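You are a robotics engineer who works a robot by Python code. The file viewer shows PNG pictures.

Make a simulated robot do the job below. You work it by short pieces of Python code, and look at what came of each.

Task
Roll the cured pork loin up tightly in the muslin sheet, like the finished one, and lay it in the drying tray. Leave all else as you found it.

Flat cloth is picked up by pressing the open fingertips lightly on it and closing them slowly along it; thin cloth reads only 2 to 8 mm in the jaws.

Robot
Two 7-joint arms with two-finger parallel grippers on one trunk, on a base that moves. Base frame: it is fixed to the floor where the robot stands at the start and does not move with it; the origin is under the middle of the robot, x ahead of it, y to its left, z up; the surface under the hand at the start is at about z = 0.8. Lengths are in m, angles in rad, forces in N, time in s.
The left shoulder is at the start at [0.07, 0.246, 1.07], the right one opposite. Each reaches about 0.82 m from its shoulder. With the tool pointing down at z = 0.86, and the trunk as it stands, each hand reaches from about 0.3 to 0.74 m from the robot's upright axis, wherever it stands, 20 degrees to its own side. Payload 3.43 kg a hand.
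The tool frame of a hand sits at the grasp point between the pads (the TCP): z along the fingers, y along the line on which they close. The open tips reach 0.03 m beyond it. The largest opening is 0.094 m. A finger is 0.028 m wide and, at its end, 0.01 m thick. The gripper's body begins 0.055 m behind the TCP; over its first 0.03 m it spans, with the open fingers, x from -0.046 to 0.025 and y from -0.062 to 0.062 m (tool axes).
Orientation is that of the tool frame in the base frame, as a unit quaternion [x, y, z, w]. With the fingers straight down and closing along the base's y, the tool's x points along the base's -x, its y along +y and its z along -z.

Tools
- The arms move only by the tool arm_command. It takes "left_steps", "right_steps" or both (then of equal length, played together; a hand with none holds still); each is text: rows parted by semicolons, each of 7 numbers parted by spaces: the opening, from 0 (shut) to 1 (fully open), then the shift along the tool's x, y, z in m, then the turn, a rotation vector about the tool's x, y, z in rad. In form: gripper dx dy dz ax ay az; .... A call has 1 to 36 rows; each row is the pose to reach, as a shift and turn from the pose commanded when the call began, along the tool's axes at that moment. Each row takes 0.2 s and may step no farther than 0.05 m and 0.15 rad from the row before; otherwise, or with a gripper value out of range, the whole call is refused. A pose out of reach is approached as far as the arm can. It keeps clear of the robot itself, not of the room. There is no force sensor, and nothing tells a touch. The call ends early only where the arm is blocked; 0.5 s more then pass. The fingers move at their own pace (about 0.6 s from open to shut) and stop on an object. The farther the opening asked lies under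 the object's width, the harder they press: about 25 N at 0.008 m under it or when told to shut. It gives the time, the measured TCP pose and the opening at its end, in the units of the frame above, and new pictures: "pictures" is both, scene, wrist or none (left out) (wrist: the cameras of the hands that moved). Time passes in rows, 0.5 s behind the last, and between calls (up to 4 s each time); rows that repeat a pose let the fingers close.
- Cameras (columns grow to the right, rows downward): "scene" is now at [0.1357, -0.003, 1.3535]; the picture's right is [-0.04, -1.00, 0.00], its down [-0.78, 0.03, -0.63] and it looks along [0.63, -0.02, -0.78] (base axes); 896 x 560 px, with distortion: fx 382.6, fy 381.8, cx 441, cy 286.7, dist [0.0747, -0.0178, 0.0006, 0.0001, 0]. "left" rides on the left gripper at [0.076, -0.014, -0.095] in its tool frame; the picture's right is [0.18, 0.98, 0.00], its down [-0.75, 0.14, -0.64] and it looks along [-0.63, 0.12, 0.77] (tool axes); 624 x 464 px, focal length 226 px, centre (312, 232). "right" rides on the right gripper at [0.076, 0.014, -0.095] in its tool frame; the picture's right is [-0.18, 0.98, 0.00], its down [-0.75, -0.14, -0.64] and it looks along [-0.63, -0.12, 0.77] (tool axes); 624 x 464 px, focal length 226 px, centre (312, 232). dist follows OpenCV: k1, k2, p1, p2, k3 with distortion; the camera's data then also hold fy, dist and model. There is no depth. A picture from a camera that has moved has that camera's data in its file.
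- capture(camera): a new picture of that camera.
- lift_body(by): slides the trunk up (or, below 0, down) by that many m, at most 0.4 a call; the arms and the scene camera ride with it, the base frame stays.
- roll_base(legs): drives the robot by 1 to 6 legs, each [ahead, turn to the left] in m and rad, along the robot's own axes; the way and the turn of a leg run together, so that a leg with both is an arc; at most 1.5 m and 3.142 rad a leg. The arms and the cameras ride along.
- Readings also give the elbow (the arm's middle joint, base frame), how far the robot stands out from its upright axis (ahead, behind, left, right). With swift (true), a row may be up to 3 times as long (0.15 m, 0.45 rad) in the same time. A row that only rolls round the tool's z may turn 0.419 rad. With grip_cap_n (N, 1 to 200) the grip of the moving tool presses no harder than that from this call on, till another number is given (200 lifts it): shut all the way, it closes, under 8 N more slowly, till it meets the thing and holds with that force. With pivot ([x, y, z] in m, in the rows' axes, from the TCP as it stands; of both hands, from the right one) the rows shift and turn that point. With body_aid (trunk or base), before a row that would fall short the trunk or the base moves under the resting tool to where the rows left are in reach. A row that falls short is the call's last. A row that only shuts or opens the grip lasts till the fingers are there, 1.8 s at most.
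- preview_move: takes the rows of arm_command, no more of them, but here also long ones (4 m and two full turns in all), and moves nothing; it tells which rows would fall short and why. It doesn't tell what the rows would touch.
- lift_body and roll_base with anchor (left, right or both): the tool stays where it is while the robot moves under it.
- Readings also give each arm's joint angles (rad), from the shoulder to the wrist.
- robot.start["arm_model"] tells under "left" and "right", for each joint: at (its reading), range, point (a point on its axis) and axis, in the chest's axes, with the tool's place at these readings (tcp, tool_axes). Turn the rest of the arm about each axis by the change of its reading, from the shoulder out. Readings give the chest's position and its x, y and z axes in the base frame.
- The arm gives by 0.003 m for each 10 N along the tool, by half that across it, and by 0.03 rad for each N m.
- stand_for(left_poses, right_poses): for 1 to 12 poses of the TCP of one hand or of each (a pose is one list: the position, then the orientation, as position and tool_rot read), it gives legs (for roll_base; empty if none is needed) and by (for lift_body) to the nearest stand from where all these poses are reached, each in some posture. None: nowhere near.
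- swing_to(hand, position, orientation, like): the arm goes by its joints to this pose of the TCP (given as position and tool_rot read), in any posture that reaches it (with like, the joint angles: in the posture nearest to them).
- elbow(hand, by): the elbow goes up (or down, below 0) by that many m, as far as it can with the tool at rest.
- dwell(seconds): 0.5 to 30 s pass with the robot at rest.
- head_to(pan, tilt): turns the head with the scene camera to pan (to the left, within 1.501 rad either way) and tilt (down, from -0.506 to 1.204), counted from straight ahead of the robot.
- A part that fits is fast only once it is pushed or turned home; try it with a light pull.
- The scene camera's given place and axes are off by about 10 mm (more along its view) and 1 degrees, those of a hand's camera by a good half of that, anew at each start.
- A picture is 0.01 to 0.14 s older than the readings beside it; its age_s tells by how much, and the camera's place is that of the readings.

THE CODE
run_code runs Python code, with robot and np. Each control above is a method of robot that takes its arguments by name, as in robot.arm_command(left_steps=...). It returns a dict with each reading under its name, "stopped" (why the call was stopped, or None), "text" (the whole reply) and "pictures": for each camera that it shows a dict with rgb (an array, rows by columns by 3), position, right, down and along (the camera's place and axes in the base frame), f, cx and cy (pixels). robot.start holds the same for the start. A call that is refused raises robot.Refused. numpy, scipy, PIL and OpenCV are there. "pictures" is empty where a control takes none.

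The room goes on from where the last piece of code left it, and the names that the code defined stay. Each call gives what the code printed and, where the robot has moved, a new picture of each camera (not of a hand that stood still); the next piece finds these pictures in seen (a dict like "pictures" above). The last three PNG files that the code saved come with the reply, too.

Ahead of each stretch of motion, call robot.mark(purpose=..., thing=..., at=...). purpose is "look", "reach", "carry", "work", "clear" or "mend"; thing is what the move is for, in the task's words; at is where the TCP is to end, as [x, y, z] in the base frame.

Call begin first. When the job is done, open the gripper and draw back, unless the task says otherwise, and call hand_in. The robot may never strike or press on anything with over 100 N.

Request:
begin()

```text
The code runs in /workdir/runs/start0.
time: 0.0
left_position: [0.524, 0.2301, 1.0502]
left_tool_rot: [0.001, 1.0, 0.001, 0.0]
left_finger_gap: 0.094
left_joint angles: [2.723, 0.293, 0.319, 1.564, 0.03, -1.506, 0.756]
left_elbow: [0.2102, 0.3203, 1.314]
right_position: [0.3804, -0.1877, 1.0372]
right_tool_rot: [-0.001, 1.0, 0.001, 0.001]
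right_finger_gap: 0.0939
right_joint angles: [2.892, 0.728, 0.642, 2.145, -0.281, -1.588, 1.33]
right_elbow: [0.151, -0.4285, 1.2878]
trunk travel left (down, up): [-0.65, 0.19]
robot x, y, heading: [0.0011, 0.001, -0.0]
stands out: [0.584, 0.272, 0.39, 0.503]
chest position: [0.0006, -0.0, 1.0695]
chest axes: [[1.0, 0.0, -0.0001], [0.0, 1.0, 0.0], [0.0001, 0.0, 1.0]]
head pan, tilt: [-0.035, 0.89]
at 0 s; pictures: scene, right, left
```

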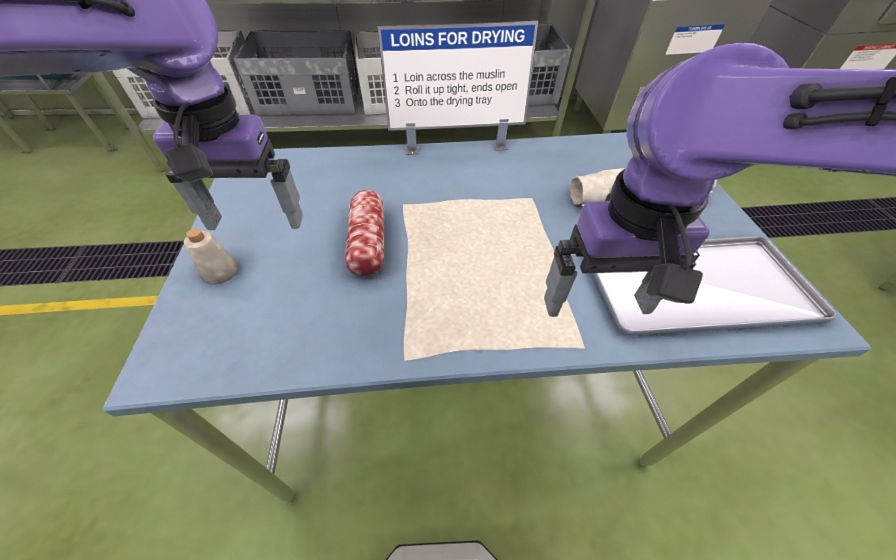

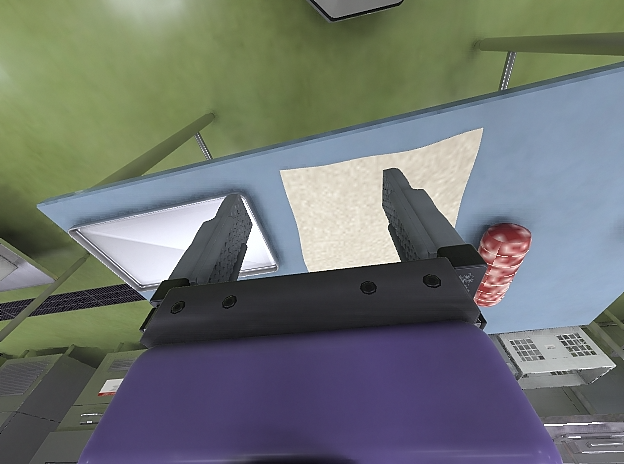

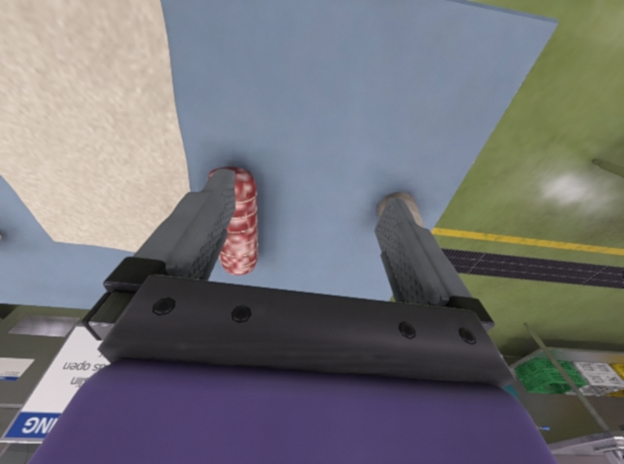

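```python
import cv2, json
from PIL import Image
print(robot.start.keys())
for k,v in robot.start.items():
    if k not in('pictures',): print(k, v)
for c,p in robot.start['pictures'].items():
    print(c,{k:(v if k!='rgb' else v.shape) for k,v in p.items()})
print([m for m in dir(robot) if not m.startswith('_')])
P0=robot.start['pictures']
im=P0['scene']['rgb']
def crop(im,x0,y0,x1,y1,s,name):
    c=cv2.resize(np.ascontiguousarray(im[y0:y1,x0:x1]),None,fx=s,fy=s,interpolation=cv2.INTER_CUBIC)
    Image.fromarray(c).save(name)
crop(im,320,160,680,400,3.5,'a.png')
crop(im,540,130,880,370,3.5,'b.png')
```

```text
dict_keys(['stopped', 'text', 'time', 'left_position', 'left_tool_rot', 'left_finger_gap', 'left_joint angles', 'left_elbow', 'right_position', 'right_tool_rot', 'right_finger_gap', 'right_joint angles', 'right_elbow', 'trunk travel left (down, up)', 'robot x, y, heading', 'stands out', 'chest position', 'chest axes', 'head pan, tilt', 'pictures', 'arm_model'])
stopped None
text time: 0.0
left_position: [0.524, 0.2301, 1.0502]
left_tool_rot: [0.001, 1.0, 0.001, 0.0]
left_finger_gap: 0.094
left_joint angles: [2.723, 0.293, 0.319, 1.564, 0.03, -1.506, 0.756]
left_elbow: [0.2102, 0.3203, 1.314]
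right_position: [0.3804, -0.1877, 1.0372]
right_tool_rot: [-0.001, 1.0, 0.001, 0.001]
right_finger_gap: 0.0939
right_joint angles: [2.892, 0.728, 0.642, 2.145, -0.281, -1.588, 1.33]
right_elbow: [0.151, -0.4285, 1.2878]
trunk travel left (down, up): [-0.65, 0.19]
robot x, y, heading: [0.0011, 0.001, -0.0]
stands out: [0.584, 0.272, 0.39, 0.503]
chest position: [0.0006, -0.0, 1.0695]
chest axes: [[1.0, 0.0, -0.0001], [0.0, 1.0, 0.0], [0.0001, 0.0, 1.0]]
head pan, tilt: [-0.035, 0.89]
time 0.0
left_position [0.524, 0.2301, 1.0502]
left_tool_rot [0.001, 1.0, 0.001, 0.0]
left_finger_gap 0.094
left_joint angles [2.723, 0.293, 0.319, 1.564, 0.03, -1.506, 0.756]
left_elbow [0.2102, 0.3203, 1.314]
right_position [0.3804, -0.1877, 1.0372]
right_tool_rot [-0.001, 1.0, 0.001, 0.001]
right_finger_gap 0.0939
right_joint angles [2.892, 0.728, 0.642, 2.145, -0.281, -1.588, 1.33]
right_elbow [0.151, -0.4285, 1.2878]
trunk travel left (down, up) [-0.65, 0.19]
robot x, y, heading [0.0011, 0.001, -0.0]
stands out [0.584, 0.272, 0.39, 0.503]
chest position [0.0006, -0.0, 1.0695]
chest axes [[1.0, 0.0, -0.0001], [0.0, 1.0, 0.0], [0.0001, 0.0, 1.0]]
head pan, tilt [-0.035, 0.89]
arm_model {'left': {'at': [2.72219, 0.29356, 0.3187, 1.56434, 0.03037, -1.50604, 0.7559], 'range': [[-1.15192, 2.96706], [-0.40143, 2.56563], [-2.56563, 2.56563], [0.03491, 2.51327], [-2.86234, 2.86234], [-2.86234, 2.86234], [-3.00197, 3.00197]], 'point': [[0.0699, 0.1771, 0.0001], [0.0699, 0.2463, 0.0001], [0.1037, 0.2714, 0.076], [0.2095, 0.3212, 0.2442], [0.318, 0.2979, 0.2383], [0.5242, 0.2301, 0.1705], [0.5242, 0.2301, 0.1155]], 'axis': [[0.0, -1.0, 0.0], [-0.9134, 0.0, 0.4071], [-0.3897, -0.2894, -0.8743], [0.1743, 0.909, -0.3786], [-0.9068, 0.2981, 0.2982], [-0.5944, -0.63, 0.4998], [-0.0006, -0.0001, 1.0]], 'slides':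 [False, False, False, False, False, False, False], 'tcp': [0.5243, 0.2301, -0.0195], 'tool_axes': [[-1.0, 0.0002, -0.0006], [0.0002, 1.0, 0.0001], [0.0006, 0.0001, -1.0]]}, 'right': {'at': [2.89166, 0.72745, 0.64263, 2.14571, -0.28187, -1.58773, 1.33029], 'range': [[-1.15192, 2.96706], [-0.40143, 2.56563], [-2.56563, 2.56563], [0.03491, 2.51327], [-2.86234, 2.86234], [-2.86234, 2.86234], [-3.00197, 3.00197]], 'point': [[0.0699, -0.177, 0.0001], [0.0699, -0.2463, 0.0001], [0.0859, -0.304, 0.0629], [0.1493, -0.4255, 0.2152], [0.2357, -0.3559, 0.211], [0.3797, -0.1882, 0.1575], [0.3798, -0.1882, 0.1025]], 'axis': [[0.0, -1.0, 0.0], [0.969, 0.0, -0.2473], [0.1847, -0.6649, 0.7237], [-0.4491, 0.5979, 0.6639], [0.6332, 0.7373, -0.2356], [0.8421, -0.2043, -0.4991], [0.0015, 0.0012, -1.0]], 'slides': [False, False, False, False, False, False, False], 'tcp': [0.38, -0.188, -0.0325], 'tool_axes': [[-1.0, -0.0016, -0.0015], [-0.0016, 1.0, 0.0012], [0.0015, 0.0012, -1.0]]}}
scene {'position': array([ 0.1357, -0.003 ,  1.3535]), 'right': array([-0.0354, -0.9994,  0.    ]), 'down': array([-0.7767,  0.0275, -0.6293]), 'along': array([ 0.6289, -0.0222, -0.7772]), 'f': 382.6, 'cx': 441.0, 'cy': 286.7, 'fy': 381.8, 'dist': array([ 0.0747, -0.0178,  0.0006,  0.0001,  0.    ]), 'model': 'radial', 'age_s': 0.127, 'rgb': (560, 896, 3)}
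right {'position': array([ 0.3038, -0.1729,  1.1316]), 'right': array([0.1824, 0.9832, 0.0026]), 'down': array([ 0.7514, -0.141 ,  0.6446]), 'along': array([ 0.6342, -0.1156, -0.7645]), 'f': 225.8, 'cx': 312.0, 'cy': 232.0, 'age_s': 0.124, 'rgb': (464, 624, 3)}
left {'position': array([0.4485, 0.215 , 1.1461]), 'right': array([-1.829e-01,  9.831e-01,  6.000e-04]), 'down': array([0.7544, 0.1399, 0.6414]), 'along': array([ 0.6304,  0.1177, -0.7673]), 'f': 225.8, 'cx': 312.0, 'cy': 232.0, 'age_s': 0.125, 'rgb': (464, 624, 3)}
['Refused', 'start']
at 0 s; pictures: a.png, b.png
```

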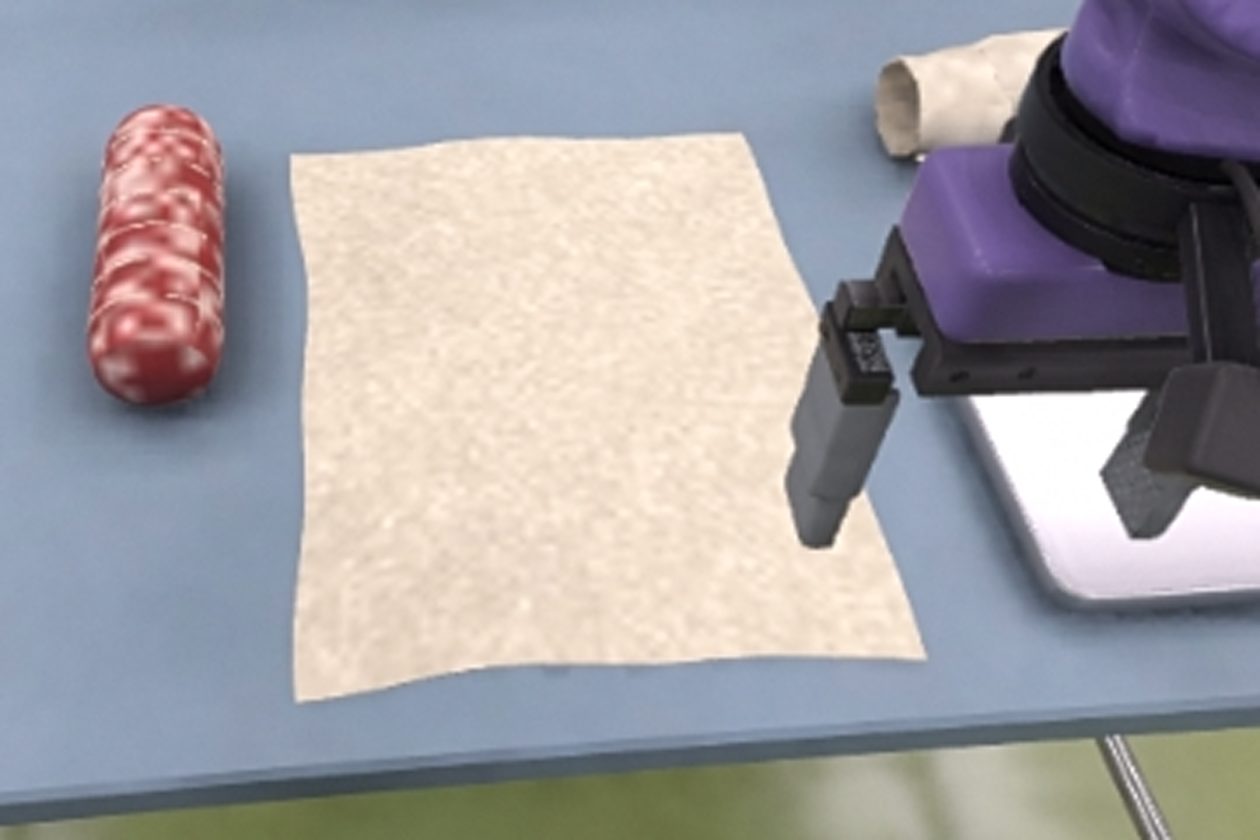

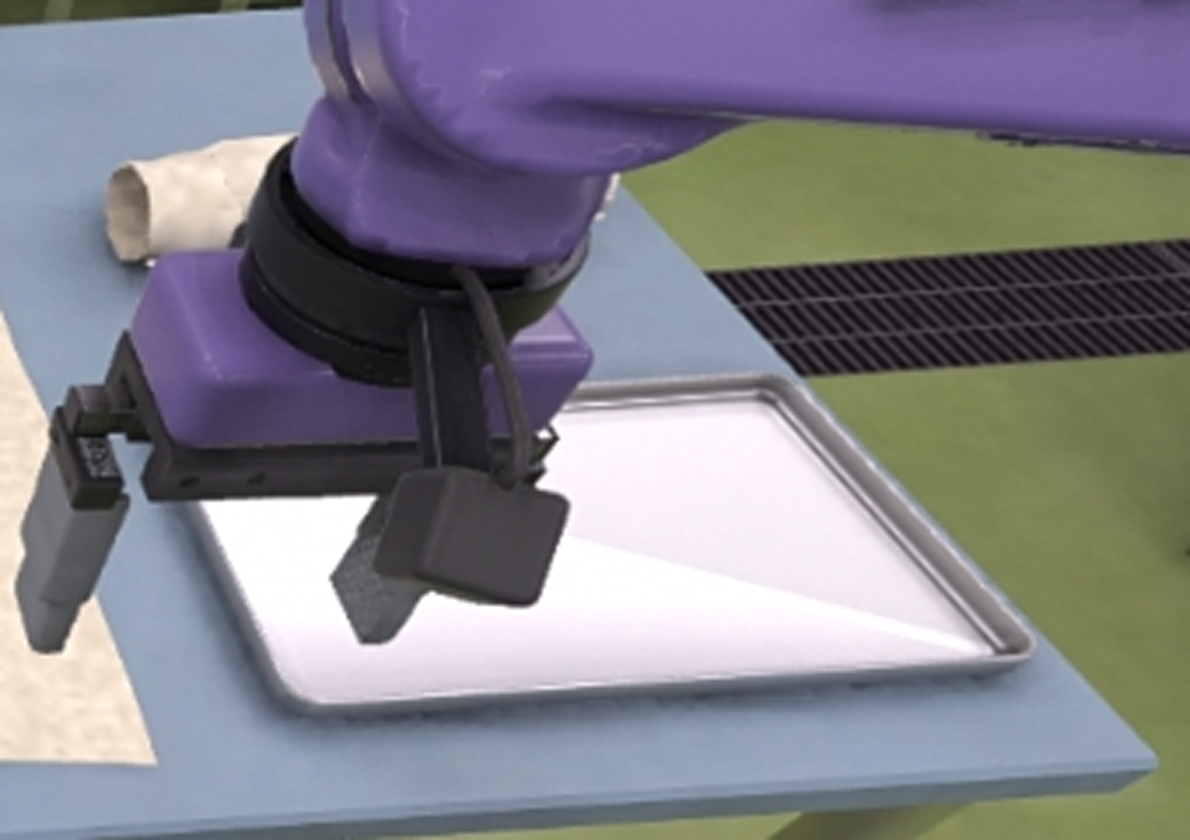

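```python
from scipy.spatial.transform import Rotation as Rot
np.set_printoptions(precision=4,suppress=True)
def ray(c,u,v):
    fx=c['f']; fy=c.get('fy',fx)
    if 'dist' in c:
        K=np.array([[fx,0,c['cx']],[0,fy,c['cy']],[0,0,1.]])
        x,y=cv2.undistortPoints(np.array([[[u,v]]],float),K,np.array(c['dist'],float))[0,0]
    else:
        x=(u-c['cx'])/fx; y=(v-c['cy'])/fy
    d=x*np.array(c['right'])+y*np.array(c['down'])+np.array(c['along'])
    return np.array(c['position']),d/np.linalg.norm(d)
def onz(c,u,v,z):
    o,d=ray(c,u,v); return o+d*(z-o[2])/d[2]
def proj(c,p):
    q=np.array(p)-c['position']
    x=q@c['right']/(q@c['along']); y=q@c['down']/(q@c['along'])
    if 'dist' in c:
        k1,k2,p1,p2,k3=c['dist']; r2=x*x+y*y; s=1+k1*r2+k2*r2*r2+k3*r2**3
        x,y=x*s+2*p1*x*y+p2*(r2+2*x*x), y*s+p1*(r2+2*y*y)+2*p2*x*y
    return np.array([c['cx']+c['f']*x,c['cy']+c.get('fy',c['f'])*y])
def tri(obs):
    A=np.zeros((3,3));b=np.zeros(3);rs=[]
    for c,u,v in obs:
        o,d=ray(c,u,v); M=np.eye(3)-np.outer(d,d); A+=M;b+=M@o; rs.append((o,M))
    p=np.linalg.solve(A,b); return p,[round(float(np.linalg.norm(M@(p-o))),4) for o,M in rs]
S,R_,L_=P0['scene'],P0['right'],P0['left']
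print('near left',tri([(S,404.5,360),(R_,483,128)]))
print('near right',tri([(S,584.5,348),(R_,279.5,170)]))
print('far right',tri([(S,532,198),(L_,53,241)]))
print('table NL',tri([(S,104,408),(L_,558,20)]))
print('table NR',tri([(S,870,347),(R_,37,205)]))
for z in (0.8,):
  for n,(u,v) in dict(NL=(404.5,360),NR=(584.5,348),FR=(532,198),FL=(403,204.5),tNL=(104,408),tNR=(870,347),trayNL=(622,333),trayNR=(836,318),trayFR=(765,238)).items(): print(n,onz(S,u,v,z))
for n,(u,v) in dict(NL=(483,128),NR=(279.5,170),tNR=(37,205)).items(): print('R',n,onz(R_,u,v,.8))
for n,(u,v) in dict(FR=(53,241),tNL=(558,20)).items(): print('L',n,onz(L_,u,v,.8))
for n,(u,v) in dict(lnear=(364.5,275),lfar=(366,190),l1=(345.5,258),l2=(383.5,258),l3=(349.5,207),l4=(384,207),fin=(576,191)).items(): print(n,onz(S,u,v,.83))
crop(L_['rgb'],130,120,330,320,5,'a.png')
crop(R_['rgb'],260,100,580,340,4,'b.png')
```

```text
near left (array([0.4372, 0.0457, 0.7968]), [0.0013, 0.0013])
near right (array([ 0.4478, -0.2502,  0.7961]), [0.001, 0.001])
far right (array([ 0.8331, -0.2327,  0.81  ]), [0.0061, 0.0061])
table NL (array([0.3793, 0.4768, 0.799 ]), [0.005, 0.005])
table NR (array([ 0.427 , -0.662 ,  0.8158]), [0.0031, 0.0031])
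NL [0.434  0.0451 0.8   ]
NR [ 0.4466 -0.248   0.8   ]
FR [ 0.836  -0.2345  0.8   ]
FL [0.8243 0.058  0.8   ]
tNL [0.378  0.4694 0.8   ]
tNR [ 0.4388 -0.6853  0.8   ]
trayNL [ 0.4734 -0.3174  0.8   ]
trayNR [ 0.4939 -0.6715  0.8   ]
trayFR [ 0.6857 -0.6653  0.8   ]
R NL [0.4372 0.0443 0.8   ]
R NR [ 0.4452 -0.2498  0.8   ]
R tNR [ 0.4303 -0.6817  0.8   ]
L FR [ 0.8542 -0.2532  0.8   ]
L tNL [0.3784 0.4824 0.8   ]
lnear [0.5913 0.1187 0.83  ]
lfar [0.8388 0.1369 0.83  ]
l1 [0.6346 0.1576 0.83  ]
l2 [0.6323 0.0871 0.83  ]
l3 [0.782  0.1666 0.83  ]
l4 [0.78   0.0944 0.83  ]
fin [ 0.8171 -0.3207  0.83  ]
at 0 s; pictures: a.png, b.png
```

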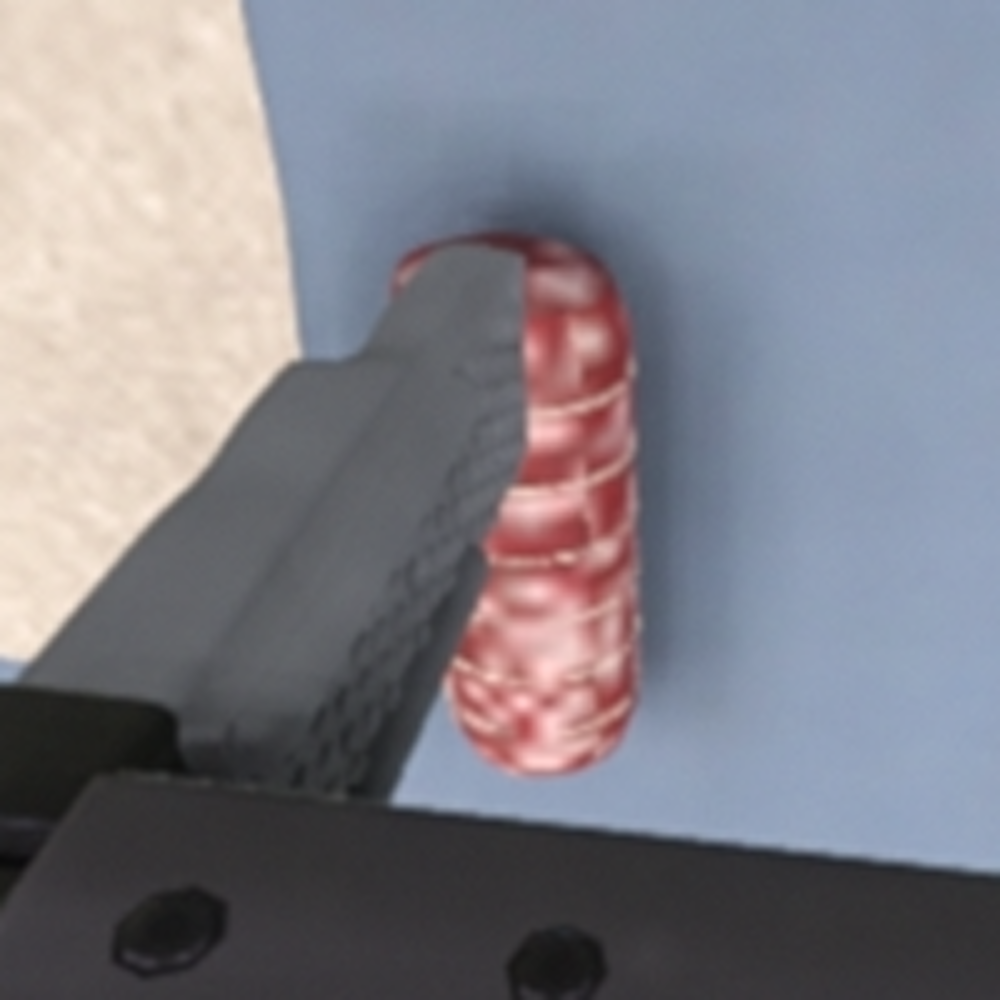

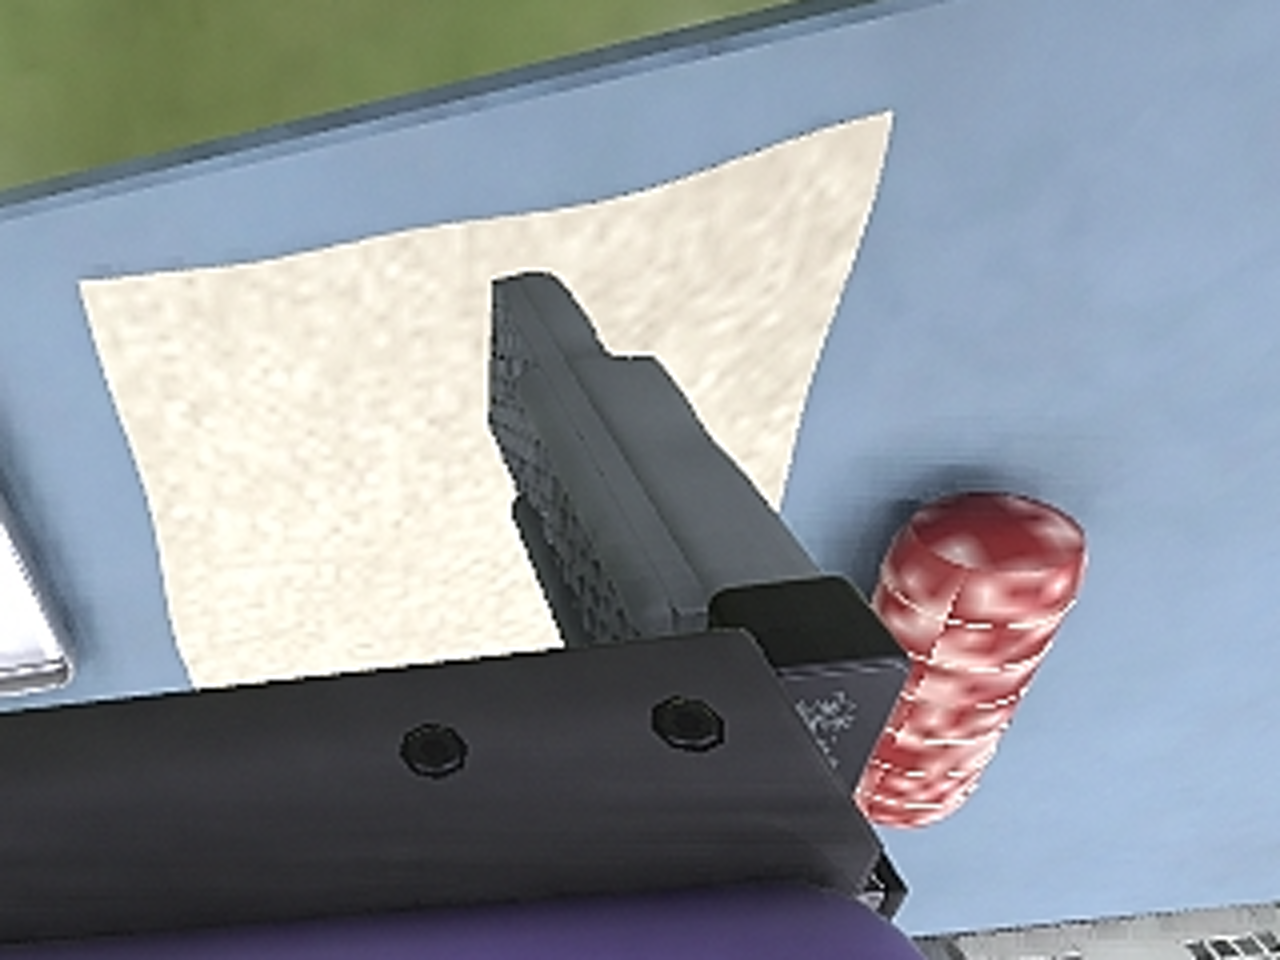

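```python
from scipy.optimize import least_squares
def loinmask(im):
    f=im.astype(float); return ((f[...,0]-f[...,2])>12)&((f[...,0]-f[...,1])>14)
m=loinmask(S['rgb'])[180:285,335:395].astype(np.uint8)
m=cv2.morphologyEx(m,cv2.MORPH_CLOSE,np.ones((5,5),np.uint8))
cs,_=cv2.findContours(m,cv2.RETR_EXTERNAL,cv2.CHAIN_APPROX_NONE)
c=max(cs,key=len)[:,0,:]+[335,180]
rays=[ray(S,float(u),float(v)) for u,v in c]
def capres(p,rays,zt=0.8):
    x,y,th,h,r=p; a=np.array([np.cos(th),np.sin(th),0]); c0=np.array([x,y,zt+r]); out=[]
    ts=np.linspace(-h,h,201); pts=c0+ts[:,None]*a
    for o,d in rays:
        q=pts-o; out.append(np.min(np.linalg.norm(q-(q@d)[:,None]*d,axis=1))-r)
    return np.array(out)
f=least_squares(capres,[0.71,0.125,0.05,0.08,0.034],args=(rays,),diff_step=1e-3); print(f.x,np.std(f.fun))
def RL(t=0): return (Rot.from_rotvec([0,-t,0])*Rot.from_matrix(np.array([[0,1,0],[1,0,0],[0,0,-1.]])))
def RR(t=0): return (Rot.from_rotvec([0,-t,0])*Rot.from_matrix(np.array([[0,-1,0],[-1,0,0],[0,0,-1.]])))
print(RL(0.3).as_matrix()[:,2])
def ps(p,R): return [float(x) for x in p]+[float(x) for x in R.as_quat()]
for t in (0,0.25,0.45):
    L=[ps([0.71,0.125,0.845],Rot.from_quat([0,1,0,0])),ps([0.61,-0.097,0.845],RL()),ps([0.46,-0.01,0.83],RL()),ps([0.88,-0.02,0.9],RL(t))]
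    R=[ps([0.46,-0.19,0.83],RR()),ps([0.88,-0.16,0.9],RR(t)),ps([0.87,-0.09,0.85],RR(t)),ps([0.585,-0.49,0.85],RR())]
    r=robot.stand_for(left_poses=L,right_poses=R); print(t,r['text'])
    r=robot.stand_for(left_poses=L[:3],right_poses=R); print(t,'one hand',r['text'])
```

```text
[0.7046 0.1262 0.0505 0.0721 0.0341] 0.0006908625101409119
[ 0.2955  0.     -0.9553]
0 legs: None
by: None
0 one hand legs: None
by: None
0.25 legs: [[0.0, -0.321], [0.2372, 0.0], [0.0, 0.321]]
by: 0.1
0.25 one hand legs: [[0.0, -0.588], [0.2704, 0.0], [0.0, 0.85]]
by: 0.1
0.45 legs: [[0.0, -0.321], [0.2372, 0.0], [0.0, 0.321]]
by: 0.1
0.45 one hand legs: [[0.0, -0.588], [0.2704, 0.0], [0.0, 0.85]]
by: 0.1
at 0 s; pictures: scene
```

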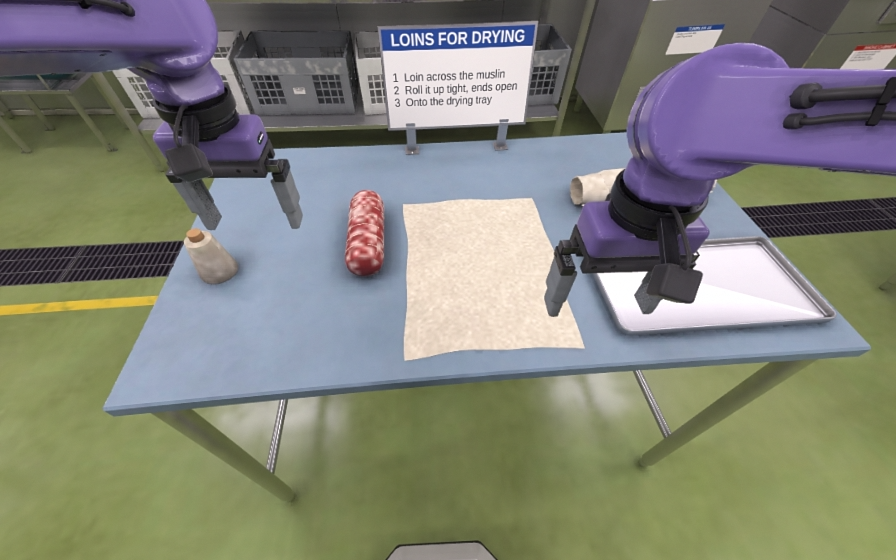

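```python
CMD={}
def setcmd(r,hands=('left','right')):
    for h in hands: CMD[h]=(np.array(r[h+'_position'],float),Rot.from_quat(r[h+'_tool_rot']))
setcmd(robot.start)
def rows(h,poses):
    p0,R0=CMD[h]; out=[]
    for g,p,R in poses:
        d=R0.inv().apply(np.array(p)-p0); a=(R0.inv()*R).as_rotvec()
        out.append(' '.join('%.5f'%x for x in [g,*d,*a]))
    return '; '.join(out)
RD=Rot.from_quat([0,1,0,0])
for b in (0.14,0.18):
    o=np.array([b,0,0])
    L=[(1,np.array(p)-o,R) for p,R in [([0.705,0.126,0.845],RD),([0.61,-0.097,0.845],RL()),([0.46,-0.01,0.83],RL()),([0.68,-0.01,0.9],RL()),([0.75,-0.025,0.9],RL()),([0.80,-0.025,0.9],RL()),([0.87,-0.025,0.9],RL(0.4))]]
    Rr=[(1,np.array(p)-o,R) for p,R in [([0.46,-0.19,0.83],RR()),([0.68,-0.19,0.9],RR()),([0.8,-0.16,0.9],RR()),([0.87,-0.16,0.9],RR(0.3)),([0.87,-0.09,0.85],RR(0.3)),([0.585,-0.49,0.85],RR())]]
    print(b,'L',robot.preview_move(left_steps=rows('left',L))['text'])
    print(b,'R',robot.preview_move(right_steps=rows('right',Rr))['text'])
```

```text
0.14 L left hand would fall short: row 6, 7 (row 6: the arm is stretched; short by 0.028 m and 0.0 rad; no clear posture reaches the last pose from here; it does with the base 0.1 m ahead and 0.0 to the left; it does with the tool turned by [0.0, -0.524, 0.0] rad about the base axes; with body_aid the robot looks for a place from which the rows are in reach)
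0.14 R every row is in reach
0.18 L left hand would fall short: row 2, 3, 4 (row 2: the arm would meet the other arm; short by 0.008 m and 0.052 rad; another posture of the arm reaches the last pose; with body_aid the robot looks for a place from which the rows are in reach)
0.18 R right hand would fall short: row 1 (row 1: joint 4 at its end (1 is at the shoulder); short by 0.078 m and 0.524 rad; another posture of the arm reaches the last pose; with body_aid the robot looks for a place from which the rows are in reach)
at 0 s; pictures: scene
```

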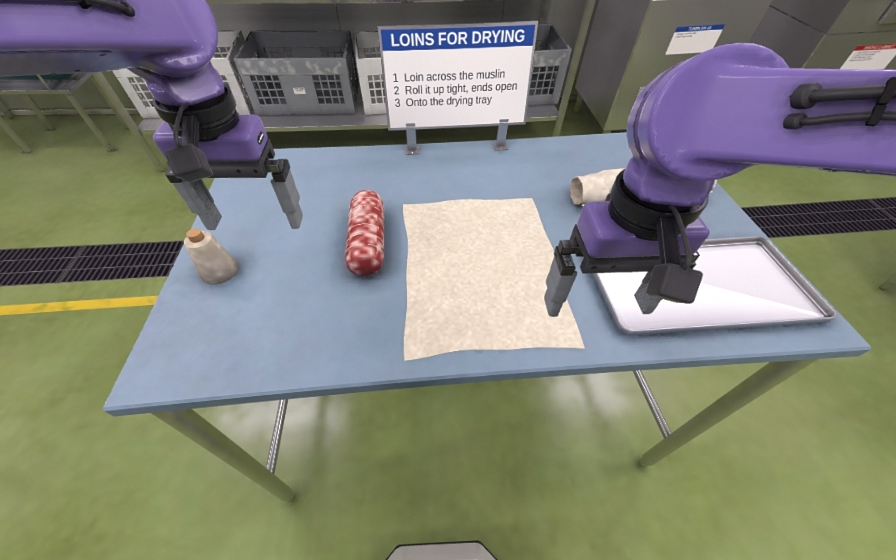

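```python
robot.mark(purpose="reach",thing="cured pork loin",at=[0.705,0.126,0.845])
r=robot.roll_base(legs=[[0.16,-0.08]])
print(r['text']); setcmd(r); last=r
```

```text
time: 1.6
left_position: [0.6986, 0.1797, 1.0527]
left_tool_rot: [0.041, 0.999, 0.0, 0.002]
left_finger_gap: 0.094
left_joint angles: [2.723, 0.293, 0.319, 1.564, 0.03, -1.506, 0.756]
left_elbow: [0.3969, 0.2962, 1.3154]
right_position: [0.5215, -0.2243, 1.0377]
right_tool_rot: [0.04, 0.999, 0.001, 0.002]
right_finger_gap: 0.0939
right_joint angles: [2.892, 0.728, 0.642, 2.147, -0.281, -1.588, 1.33]
right_elbow: [0.2743, -0.4428, 1.284]
trunk travel left (down, up): [-0.65, 0.19]
robot x, y, heading: [0.1617, -0.0035, -0.085]
stands out: [0.581, 0.272, 0.39, 0.502]
chest position: [0.1568, -0.0066, 1.0701]
chest axes: [[0.9966, -0.082, 0.0031], [0.082, 0.9966, -0.0001], [-0.003, 0.0004, 1.0]]
head pan, tilt: [-0.035, 0.89]
at 2 s; pictures: scene, right, left
```

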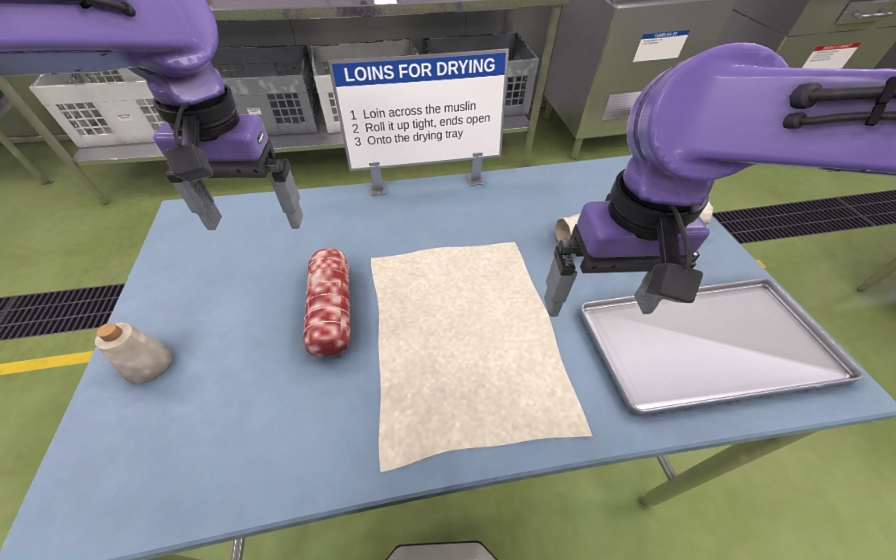

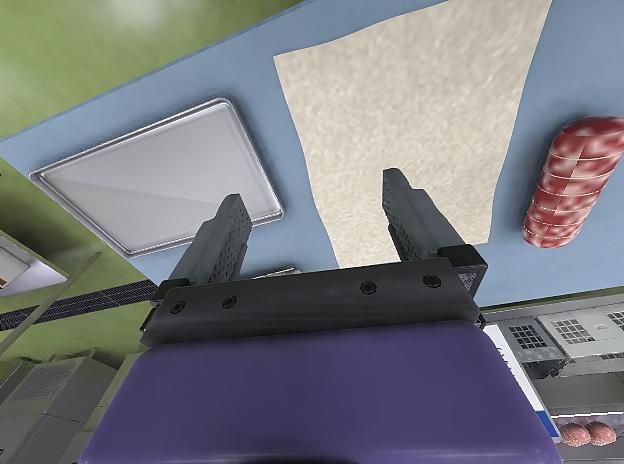

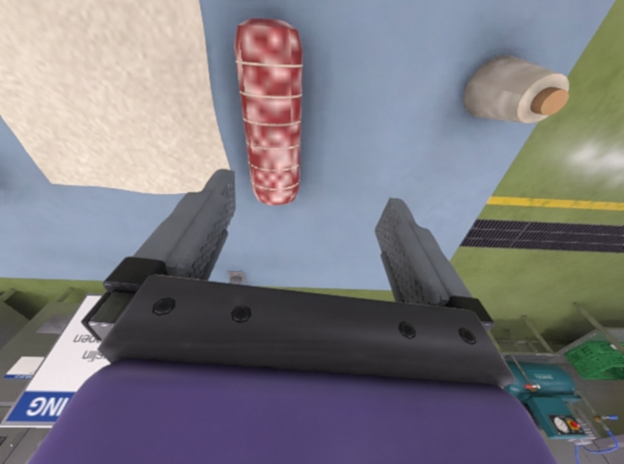

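```python
P1=dict(seen); S1,R1,L1=P1['scene'],P1['right'],P1['left']
pts={'NL':[(S,404.5,360),(R_,483,128),(S1,381,471)],
'NR':[(S,584.5,348),(R_,279.5,170),(S1,592,435.5),(R1,273,56)],
'FR':[(S,532,198),(L_,53,241),(S1,515,242),(L1,51,183)],
'FL':[(S,403,204.5),(S1,371,258.5),(R1,487,242)]}
tiles=[]
for n,obs in pts.items():
    print(n,tri(obs))
    row=[]
    for c,u,v in obs:
        u0,v0=int(round(u)),int(round(v)); t=cv2.resize(np.ascontiguousarray(c['rgb'][v0-12:v0+13,u0-12:u0+13]),None,fx=10,fy=10,interpolation=cv2.INTER_CUBIC)
        cv2.drawMarker(t,(int((u-u0+12.5)*10),int((v-v0+12.5)*10)),(255,0,0),cv2.MARKER_CROSS,14,1); row.append(t)
    while len(row)<4: row.append(np.zeros_like(row[0]))
    tiles.append(np.hstack(row))
Image.fromarray(np.vstack(tiles)).save('a.png')
def loinrays(c,box):
    x0,y0,x1,y1=box
    m=loinmask(c['rgb'])[y0:y1,x0:x1].astype(np.uint8)
    m=cv2.morphologyEx(m,cv2.MORPH_CLOSE,np.ones((5,5),np.uint8))
    cs,_=cv2.findContours(m,cv2.RETR_EXTERNAL,cv2.CHAIN_APPROX_NONE)
    cc=max(cs,key=len)[:,0,:]+[x0,y0]
    return [ray(c,float(u),float(v)) for u,v in cc[::2]]
for n,c,box in (('S1',S1,(295,240,360,365)),('L1',L1,(228,10,312,212)),('R1',R1,(515,108,623,255))):
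    rs=loinrays(c,box); f=least_squares(capres,[0.71,0.125,0.05,0.08,0.034],args=(rs,),diff_step=1e-3); print(n,f.x,np.std(f.fun))
crop(L1['rgb'],190,0,350,220,5,'b.png')
crop(R1['rgb'],480,90,624,270,6,'c.png')
```

```text
NL (array([0.4363, 0.0444, 0.7986]), [0.0017, 0.0014, 0.0014])
NR (array([ 0.448 , -0.2507,  0.797 ]), [0.0013, 0.0014, 0.0018, 0.0006])
FR (array([ 0.8386, -0.2365,  0.8071]), [0.0076, 0.0051, 0.004, 0.0065])
FL (array([0.8376, 0.0581, 0.7928]), [0.0029, 0.0022, 0.0048])
S1 [0.7094 0.1245 0.0493 0.0728 0.0344] 0.0008638824738931402
L1 [0.716  0.1296 0.0419 0.0742 0.0356] 0.0011785309883349674
R1 [0.7177 0.1214 0.0549 0.0765 0.0319] 0.0011197352729177656
at 2 s; pictures: a.png, b.png, c.png
```

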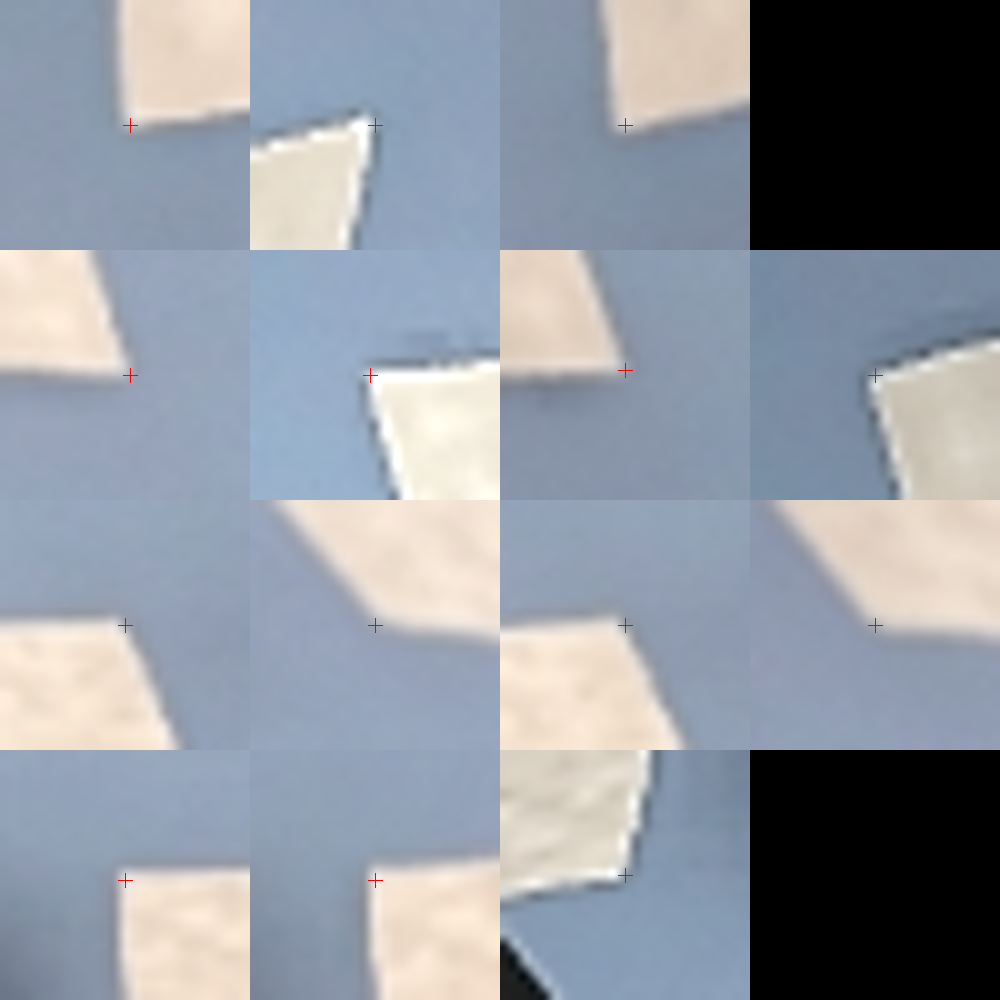

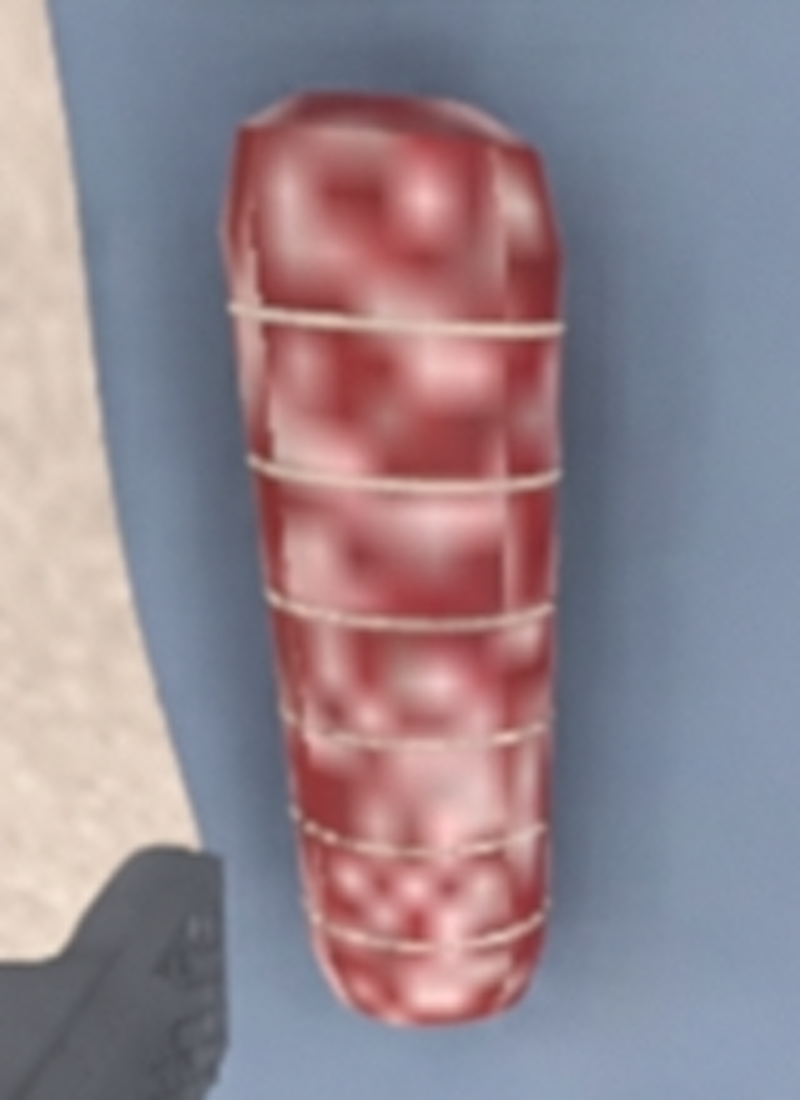

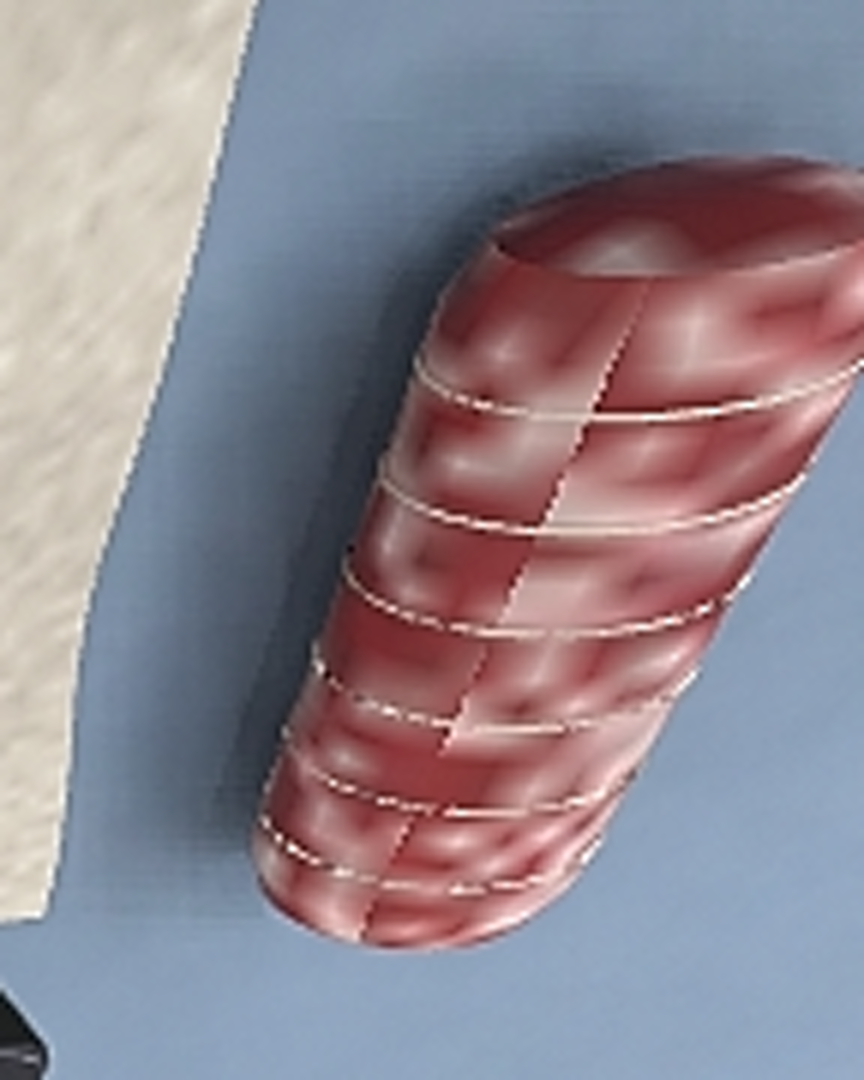

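```python
def projN(c,P):
    q=P-c['position']; w=q@c['along']; x=q@c['right']/w; y=q@c['down']/w
    if 'dist' in c:
        k1,k2,p1,p2,k3=c['dist']; r2=x*x+y*y; s=1+k1*r2+k2*r2*r2+k3*r2**3
        x,y=x*s+2*p1*x*y+p2*(r2+2*x*x), y*s+p1*(r2+2*y*y)+2*p2*x*y
    u=c['cx']+c['f']*x; v=c['cy']+c.get('fy',c['f'])*y; u=np.where(w>0,u,-10)
    return u.astype(np.float32),v.astype(np.float32)
def top(c,z,x0,x1,y0,y1,res=0.0006,name=None,grid=0.05):
    xs=np.arange(x1,x0,-res); ys=np.arange(y1,y0,-res); Y,X=np.meshgrid(ys,xs)
    u,v=projN(c,np.stack([X,Y,np.full_like(X,z)],-1)); o=cv2.remap(np.ascontiguousarray(c['rgb']),u,v,cv2.INTER_CUBIC)
    g=o.copy()
    for x in np.arange(np.ceil(x0/grid)*grid,x1,grid):
        i=int(round((x1-x)/res)); cv2.line(g,(0,i),(g.shape[1],i),(0,0,0),1); cv2.putText(o,'%.2f'%x,(2,i-2),0,0.45,(200,0,0),1)
    for y in np.arange(np.ceil(y0/grid)*grid,y1,grid):
        j=int(round((y1-y)/res)); cv2.line(g,(j,0),(j,g.shape[0]),(0,0,0),1); cv2.putText(o,'%.2f'%y,(j+2,12),0,0.45,(200,0,0),1)
    o=(0.75*o+0.25*g).astype(np.uint8)
    if name: Image.fromarray(o).save(name)
    return o
top(S1,0.8,0.38,0.92,-0.72,0.2,0.0007,'a.png'); top(R1,0.8,0.38,0.92,-0.72,0.2,0.0007,'b.png')
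from scipy.interpolate import CubicSpline
from scipy.spatial.transform import Slerp
def Rz(a): return Rot.from_rotvec([0,0,a])
def bez(P,s):
    P=[np.array(p,float) for p in P]
    while len(P)>1: P=[(1-s)*a+s*b for a,b in zip(P[:-1],P[1:])]
    return P[0]
def ease(s,k=0.6): return (1-k)*s+k*(3*s*s-2*s**3)
def seg(P,Ra,Rb,ga,gb,n,rend=1.0,k=0.6,rstart=0.0):
    out=[]; rv=(Rb*Ra.inv()).as_rotvec()
    for i in range(1,n+1):
        s=i/n; sr=min(1,max(0,(s-rstart)/(rend-rstart)))
        out.append((ga+(gb-ga)*s,bez(P,ease(s,k)),Rot.from_rotvec(rv*ease(sr,0.2))*Ra))
    return out
def chk(h,poses):
    p,R=CMD[h]; a=b=0
    for g,q,Q in poses:
        a=max(a,np.linalg.norm(q-p)); b=max(b,(R.inv()*Q).magnitude()); p,R=q,Q
    return len(poses),round(a,4),round(b,3)
def pad(a,n): return a+[a[-1]]*(n-len(a))
def go(left=None,right=None,pictures='both',preview=False,**kw):
    global last
    n=max(len(x) for x in (left,right) if x); args={}
    for h,x in (('left',left),('right',right)):
        if x: args[h+'_steps']=rows(h,pad(x,n))
    if preview:
        print([chk(h,x) for h,x in (('left',left),('right',right)) if x]); print(robot.preview_move(**args)['text']); return
    r=robot.arm_command(pictures=pictures,**args,**kw); last=r
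    if r['stopped']: print('STOPPED',r['text'])
    for h,x in (('left',left),('right',right)):
        if x:
            CMD[h]=(np.array(x[-1][1]),x[-1][2])
            print(h,'t',r['time'],'pos',r[h+'_position'],'err',np.array(r[h+'_position'])-CMD[h][0],'roterr',(Rot.from_quat(r[h+'_tool_rot'])*CMD[h][1].inv()).as_rotvec(),'gap',r[h+'_finger_gap'],'q',r[h+'_joint angles'])
    return r
TH=0.03
def SL(t=0): return Rz(TH)*RL(t)
def SR(t=0): return Rz(TH)*RR(t)
pl,Rl=CMD['left']; pr,Rr=CMD['right']
G=np.array([0.713,0.1255,0.843])
Lp=seg([pl,[G[0],G[1],1.0],[G[0],G[1],0.95],G],Rl,Rz(0.048)*RD,1,1,10,rend=0.6)
Lp+= [(0.0,G,Rz(0.048)*RD)]*3
Rp=seg([pr,[0.475,-0.2,0.93]],Rr,SR(),1,0.55,13)
go(Lp,Rp,preview=True)
```

```text
[(13, np.float64(0.0283), 0.024), (13, np.float64(0.012), 0.142)]
every row is in reach
at 2 s; pictures: scene, a.png, b.png
```

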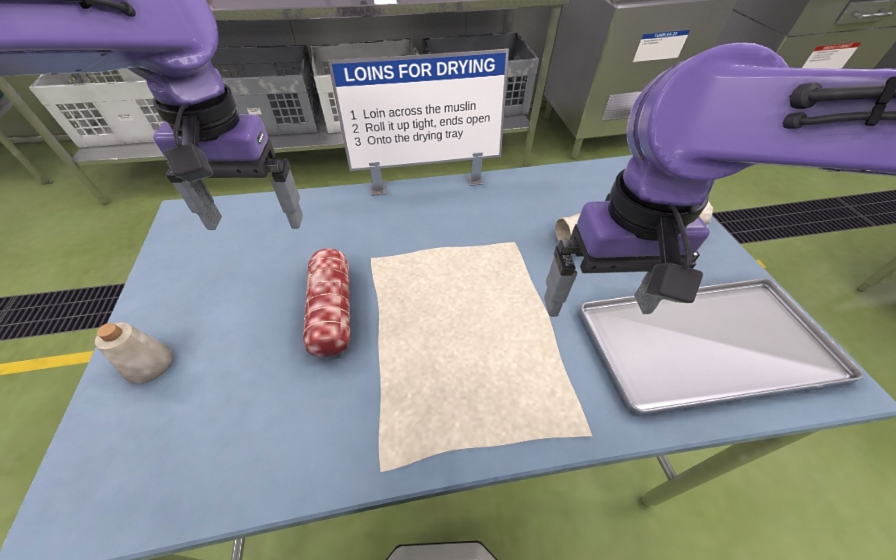

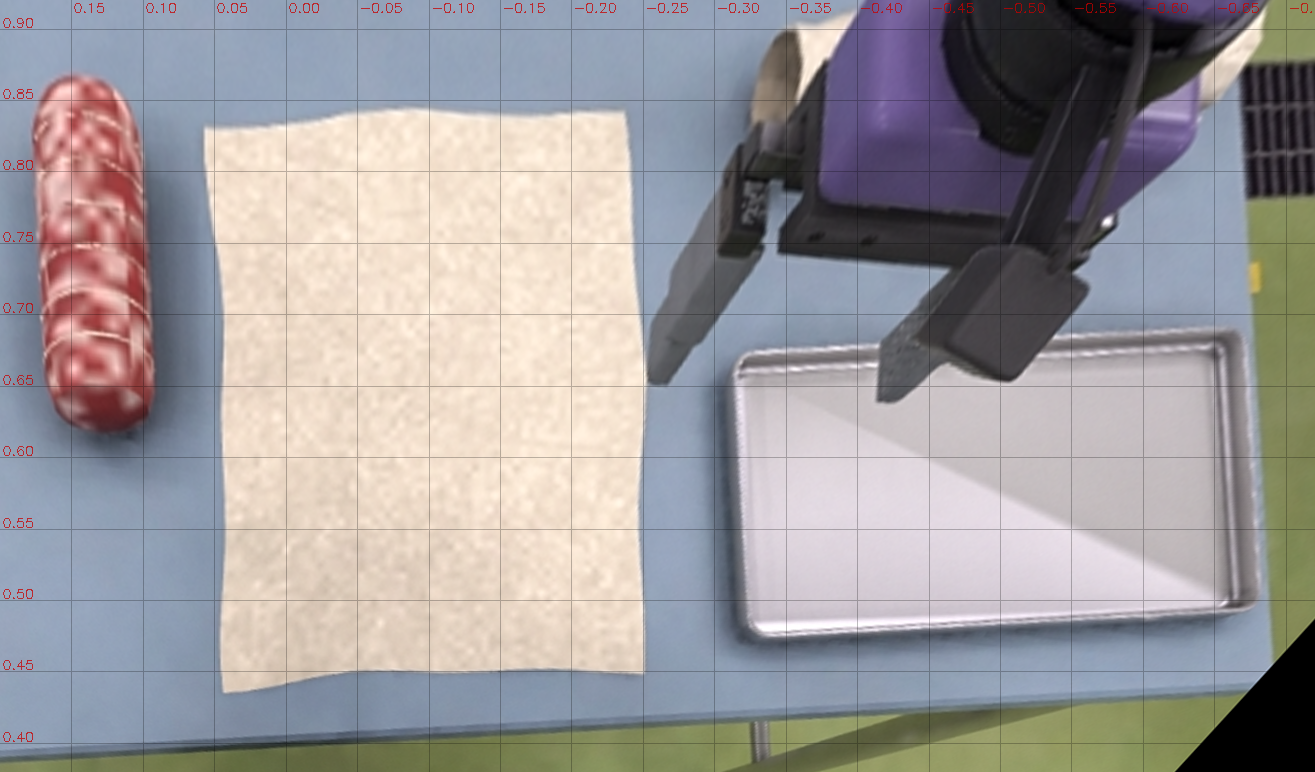

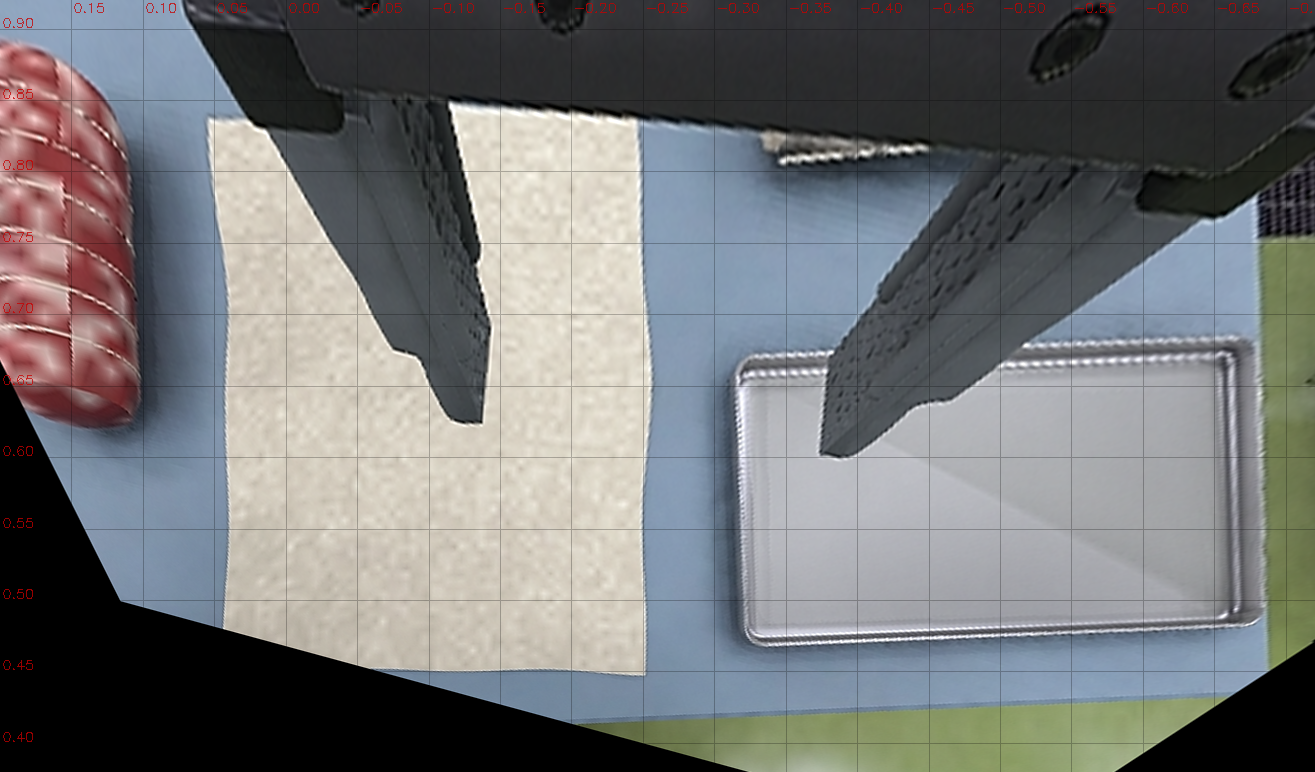

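```python
robot.mark(purpose="reach",thing="cured pork loin",at=[float(x) for x in G])
r=go(Lp,Rp)
```

```text
left t 5.5 pos [0.7162, 0.1276, 0.85] err [0.0032 0.0021 0.007 ] roterr [ 0.002 -0.002 -0.002] gap 0.068 q [2.337, 0.119, 0.291, 1.599, -0.155, -0.951, 0.789]
right t 5.5 pos [0.478, -0.2007, 0.9303] err [ 0.003  -0.0007  0.0003] roterr [-0.0043  0.0014 -0.0017] gap 0.052 q [2.327, 0.988, 1.019, 2.416, -0.738, -1.628, 0.082]
at 6 s; pictures: scene, right, left
```

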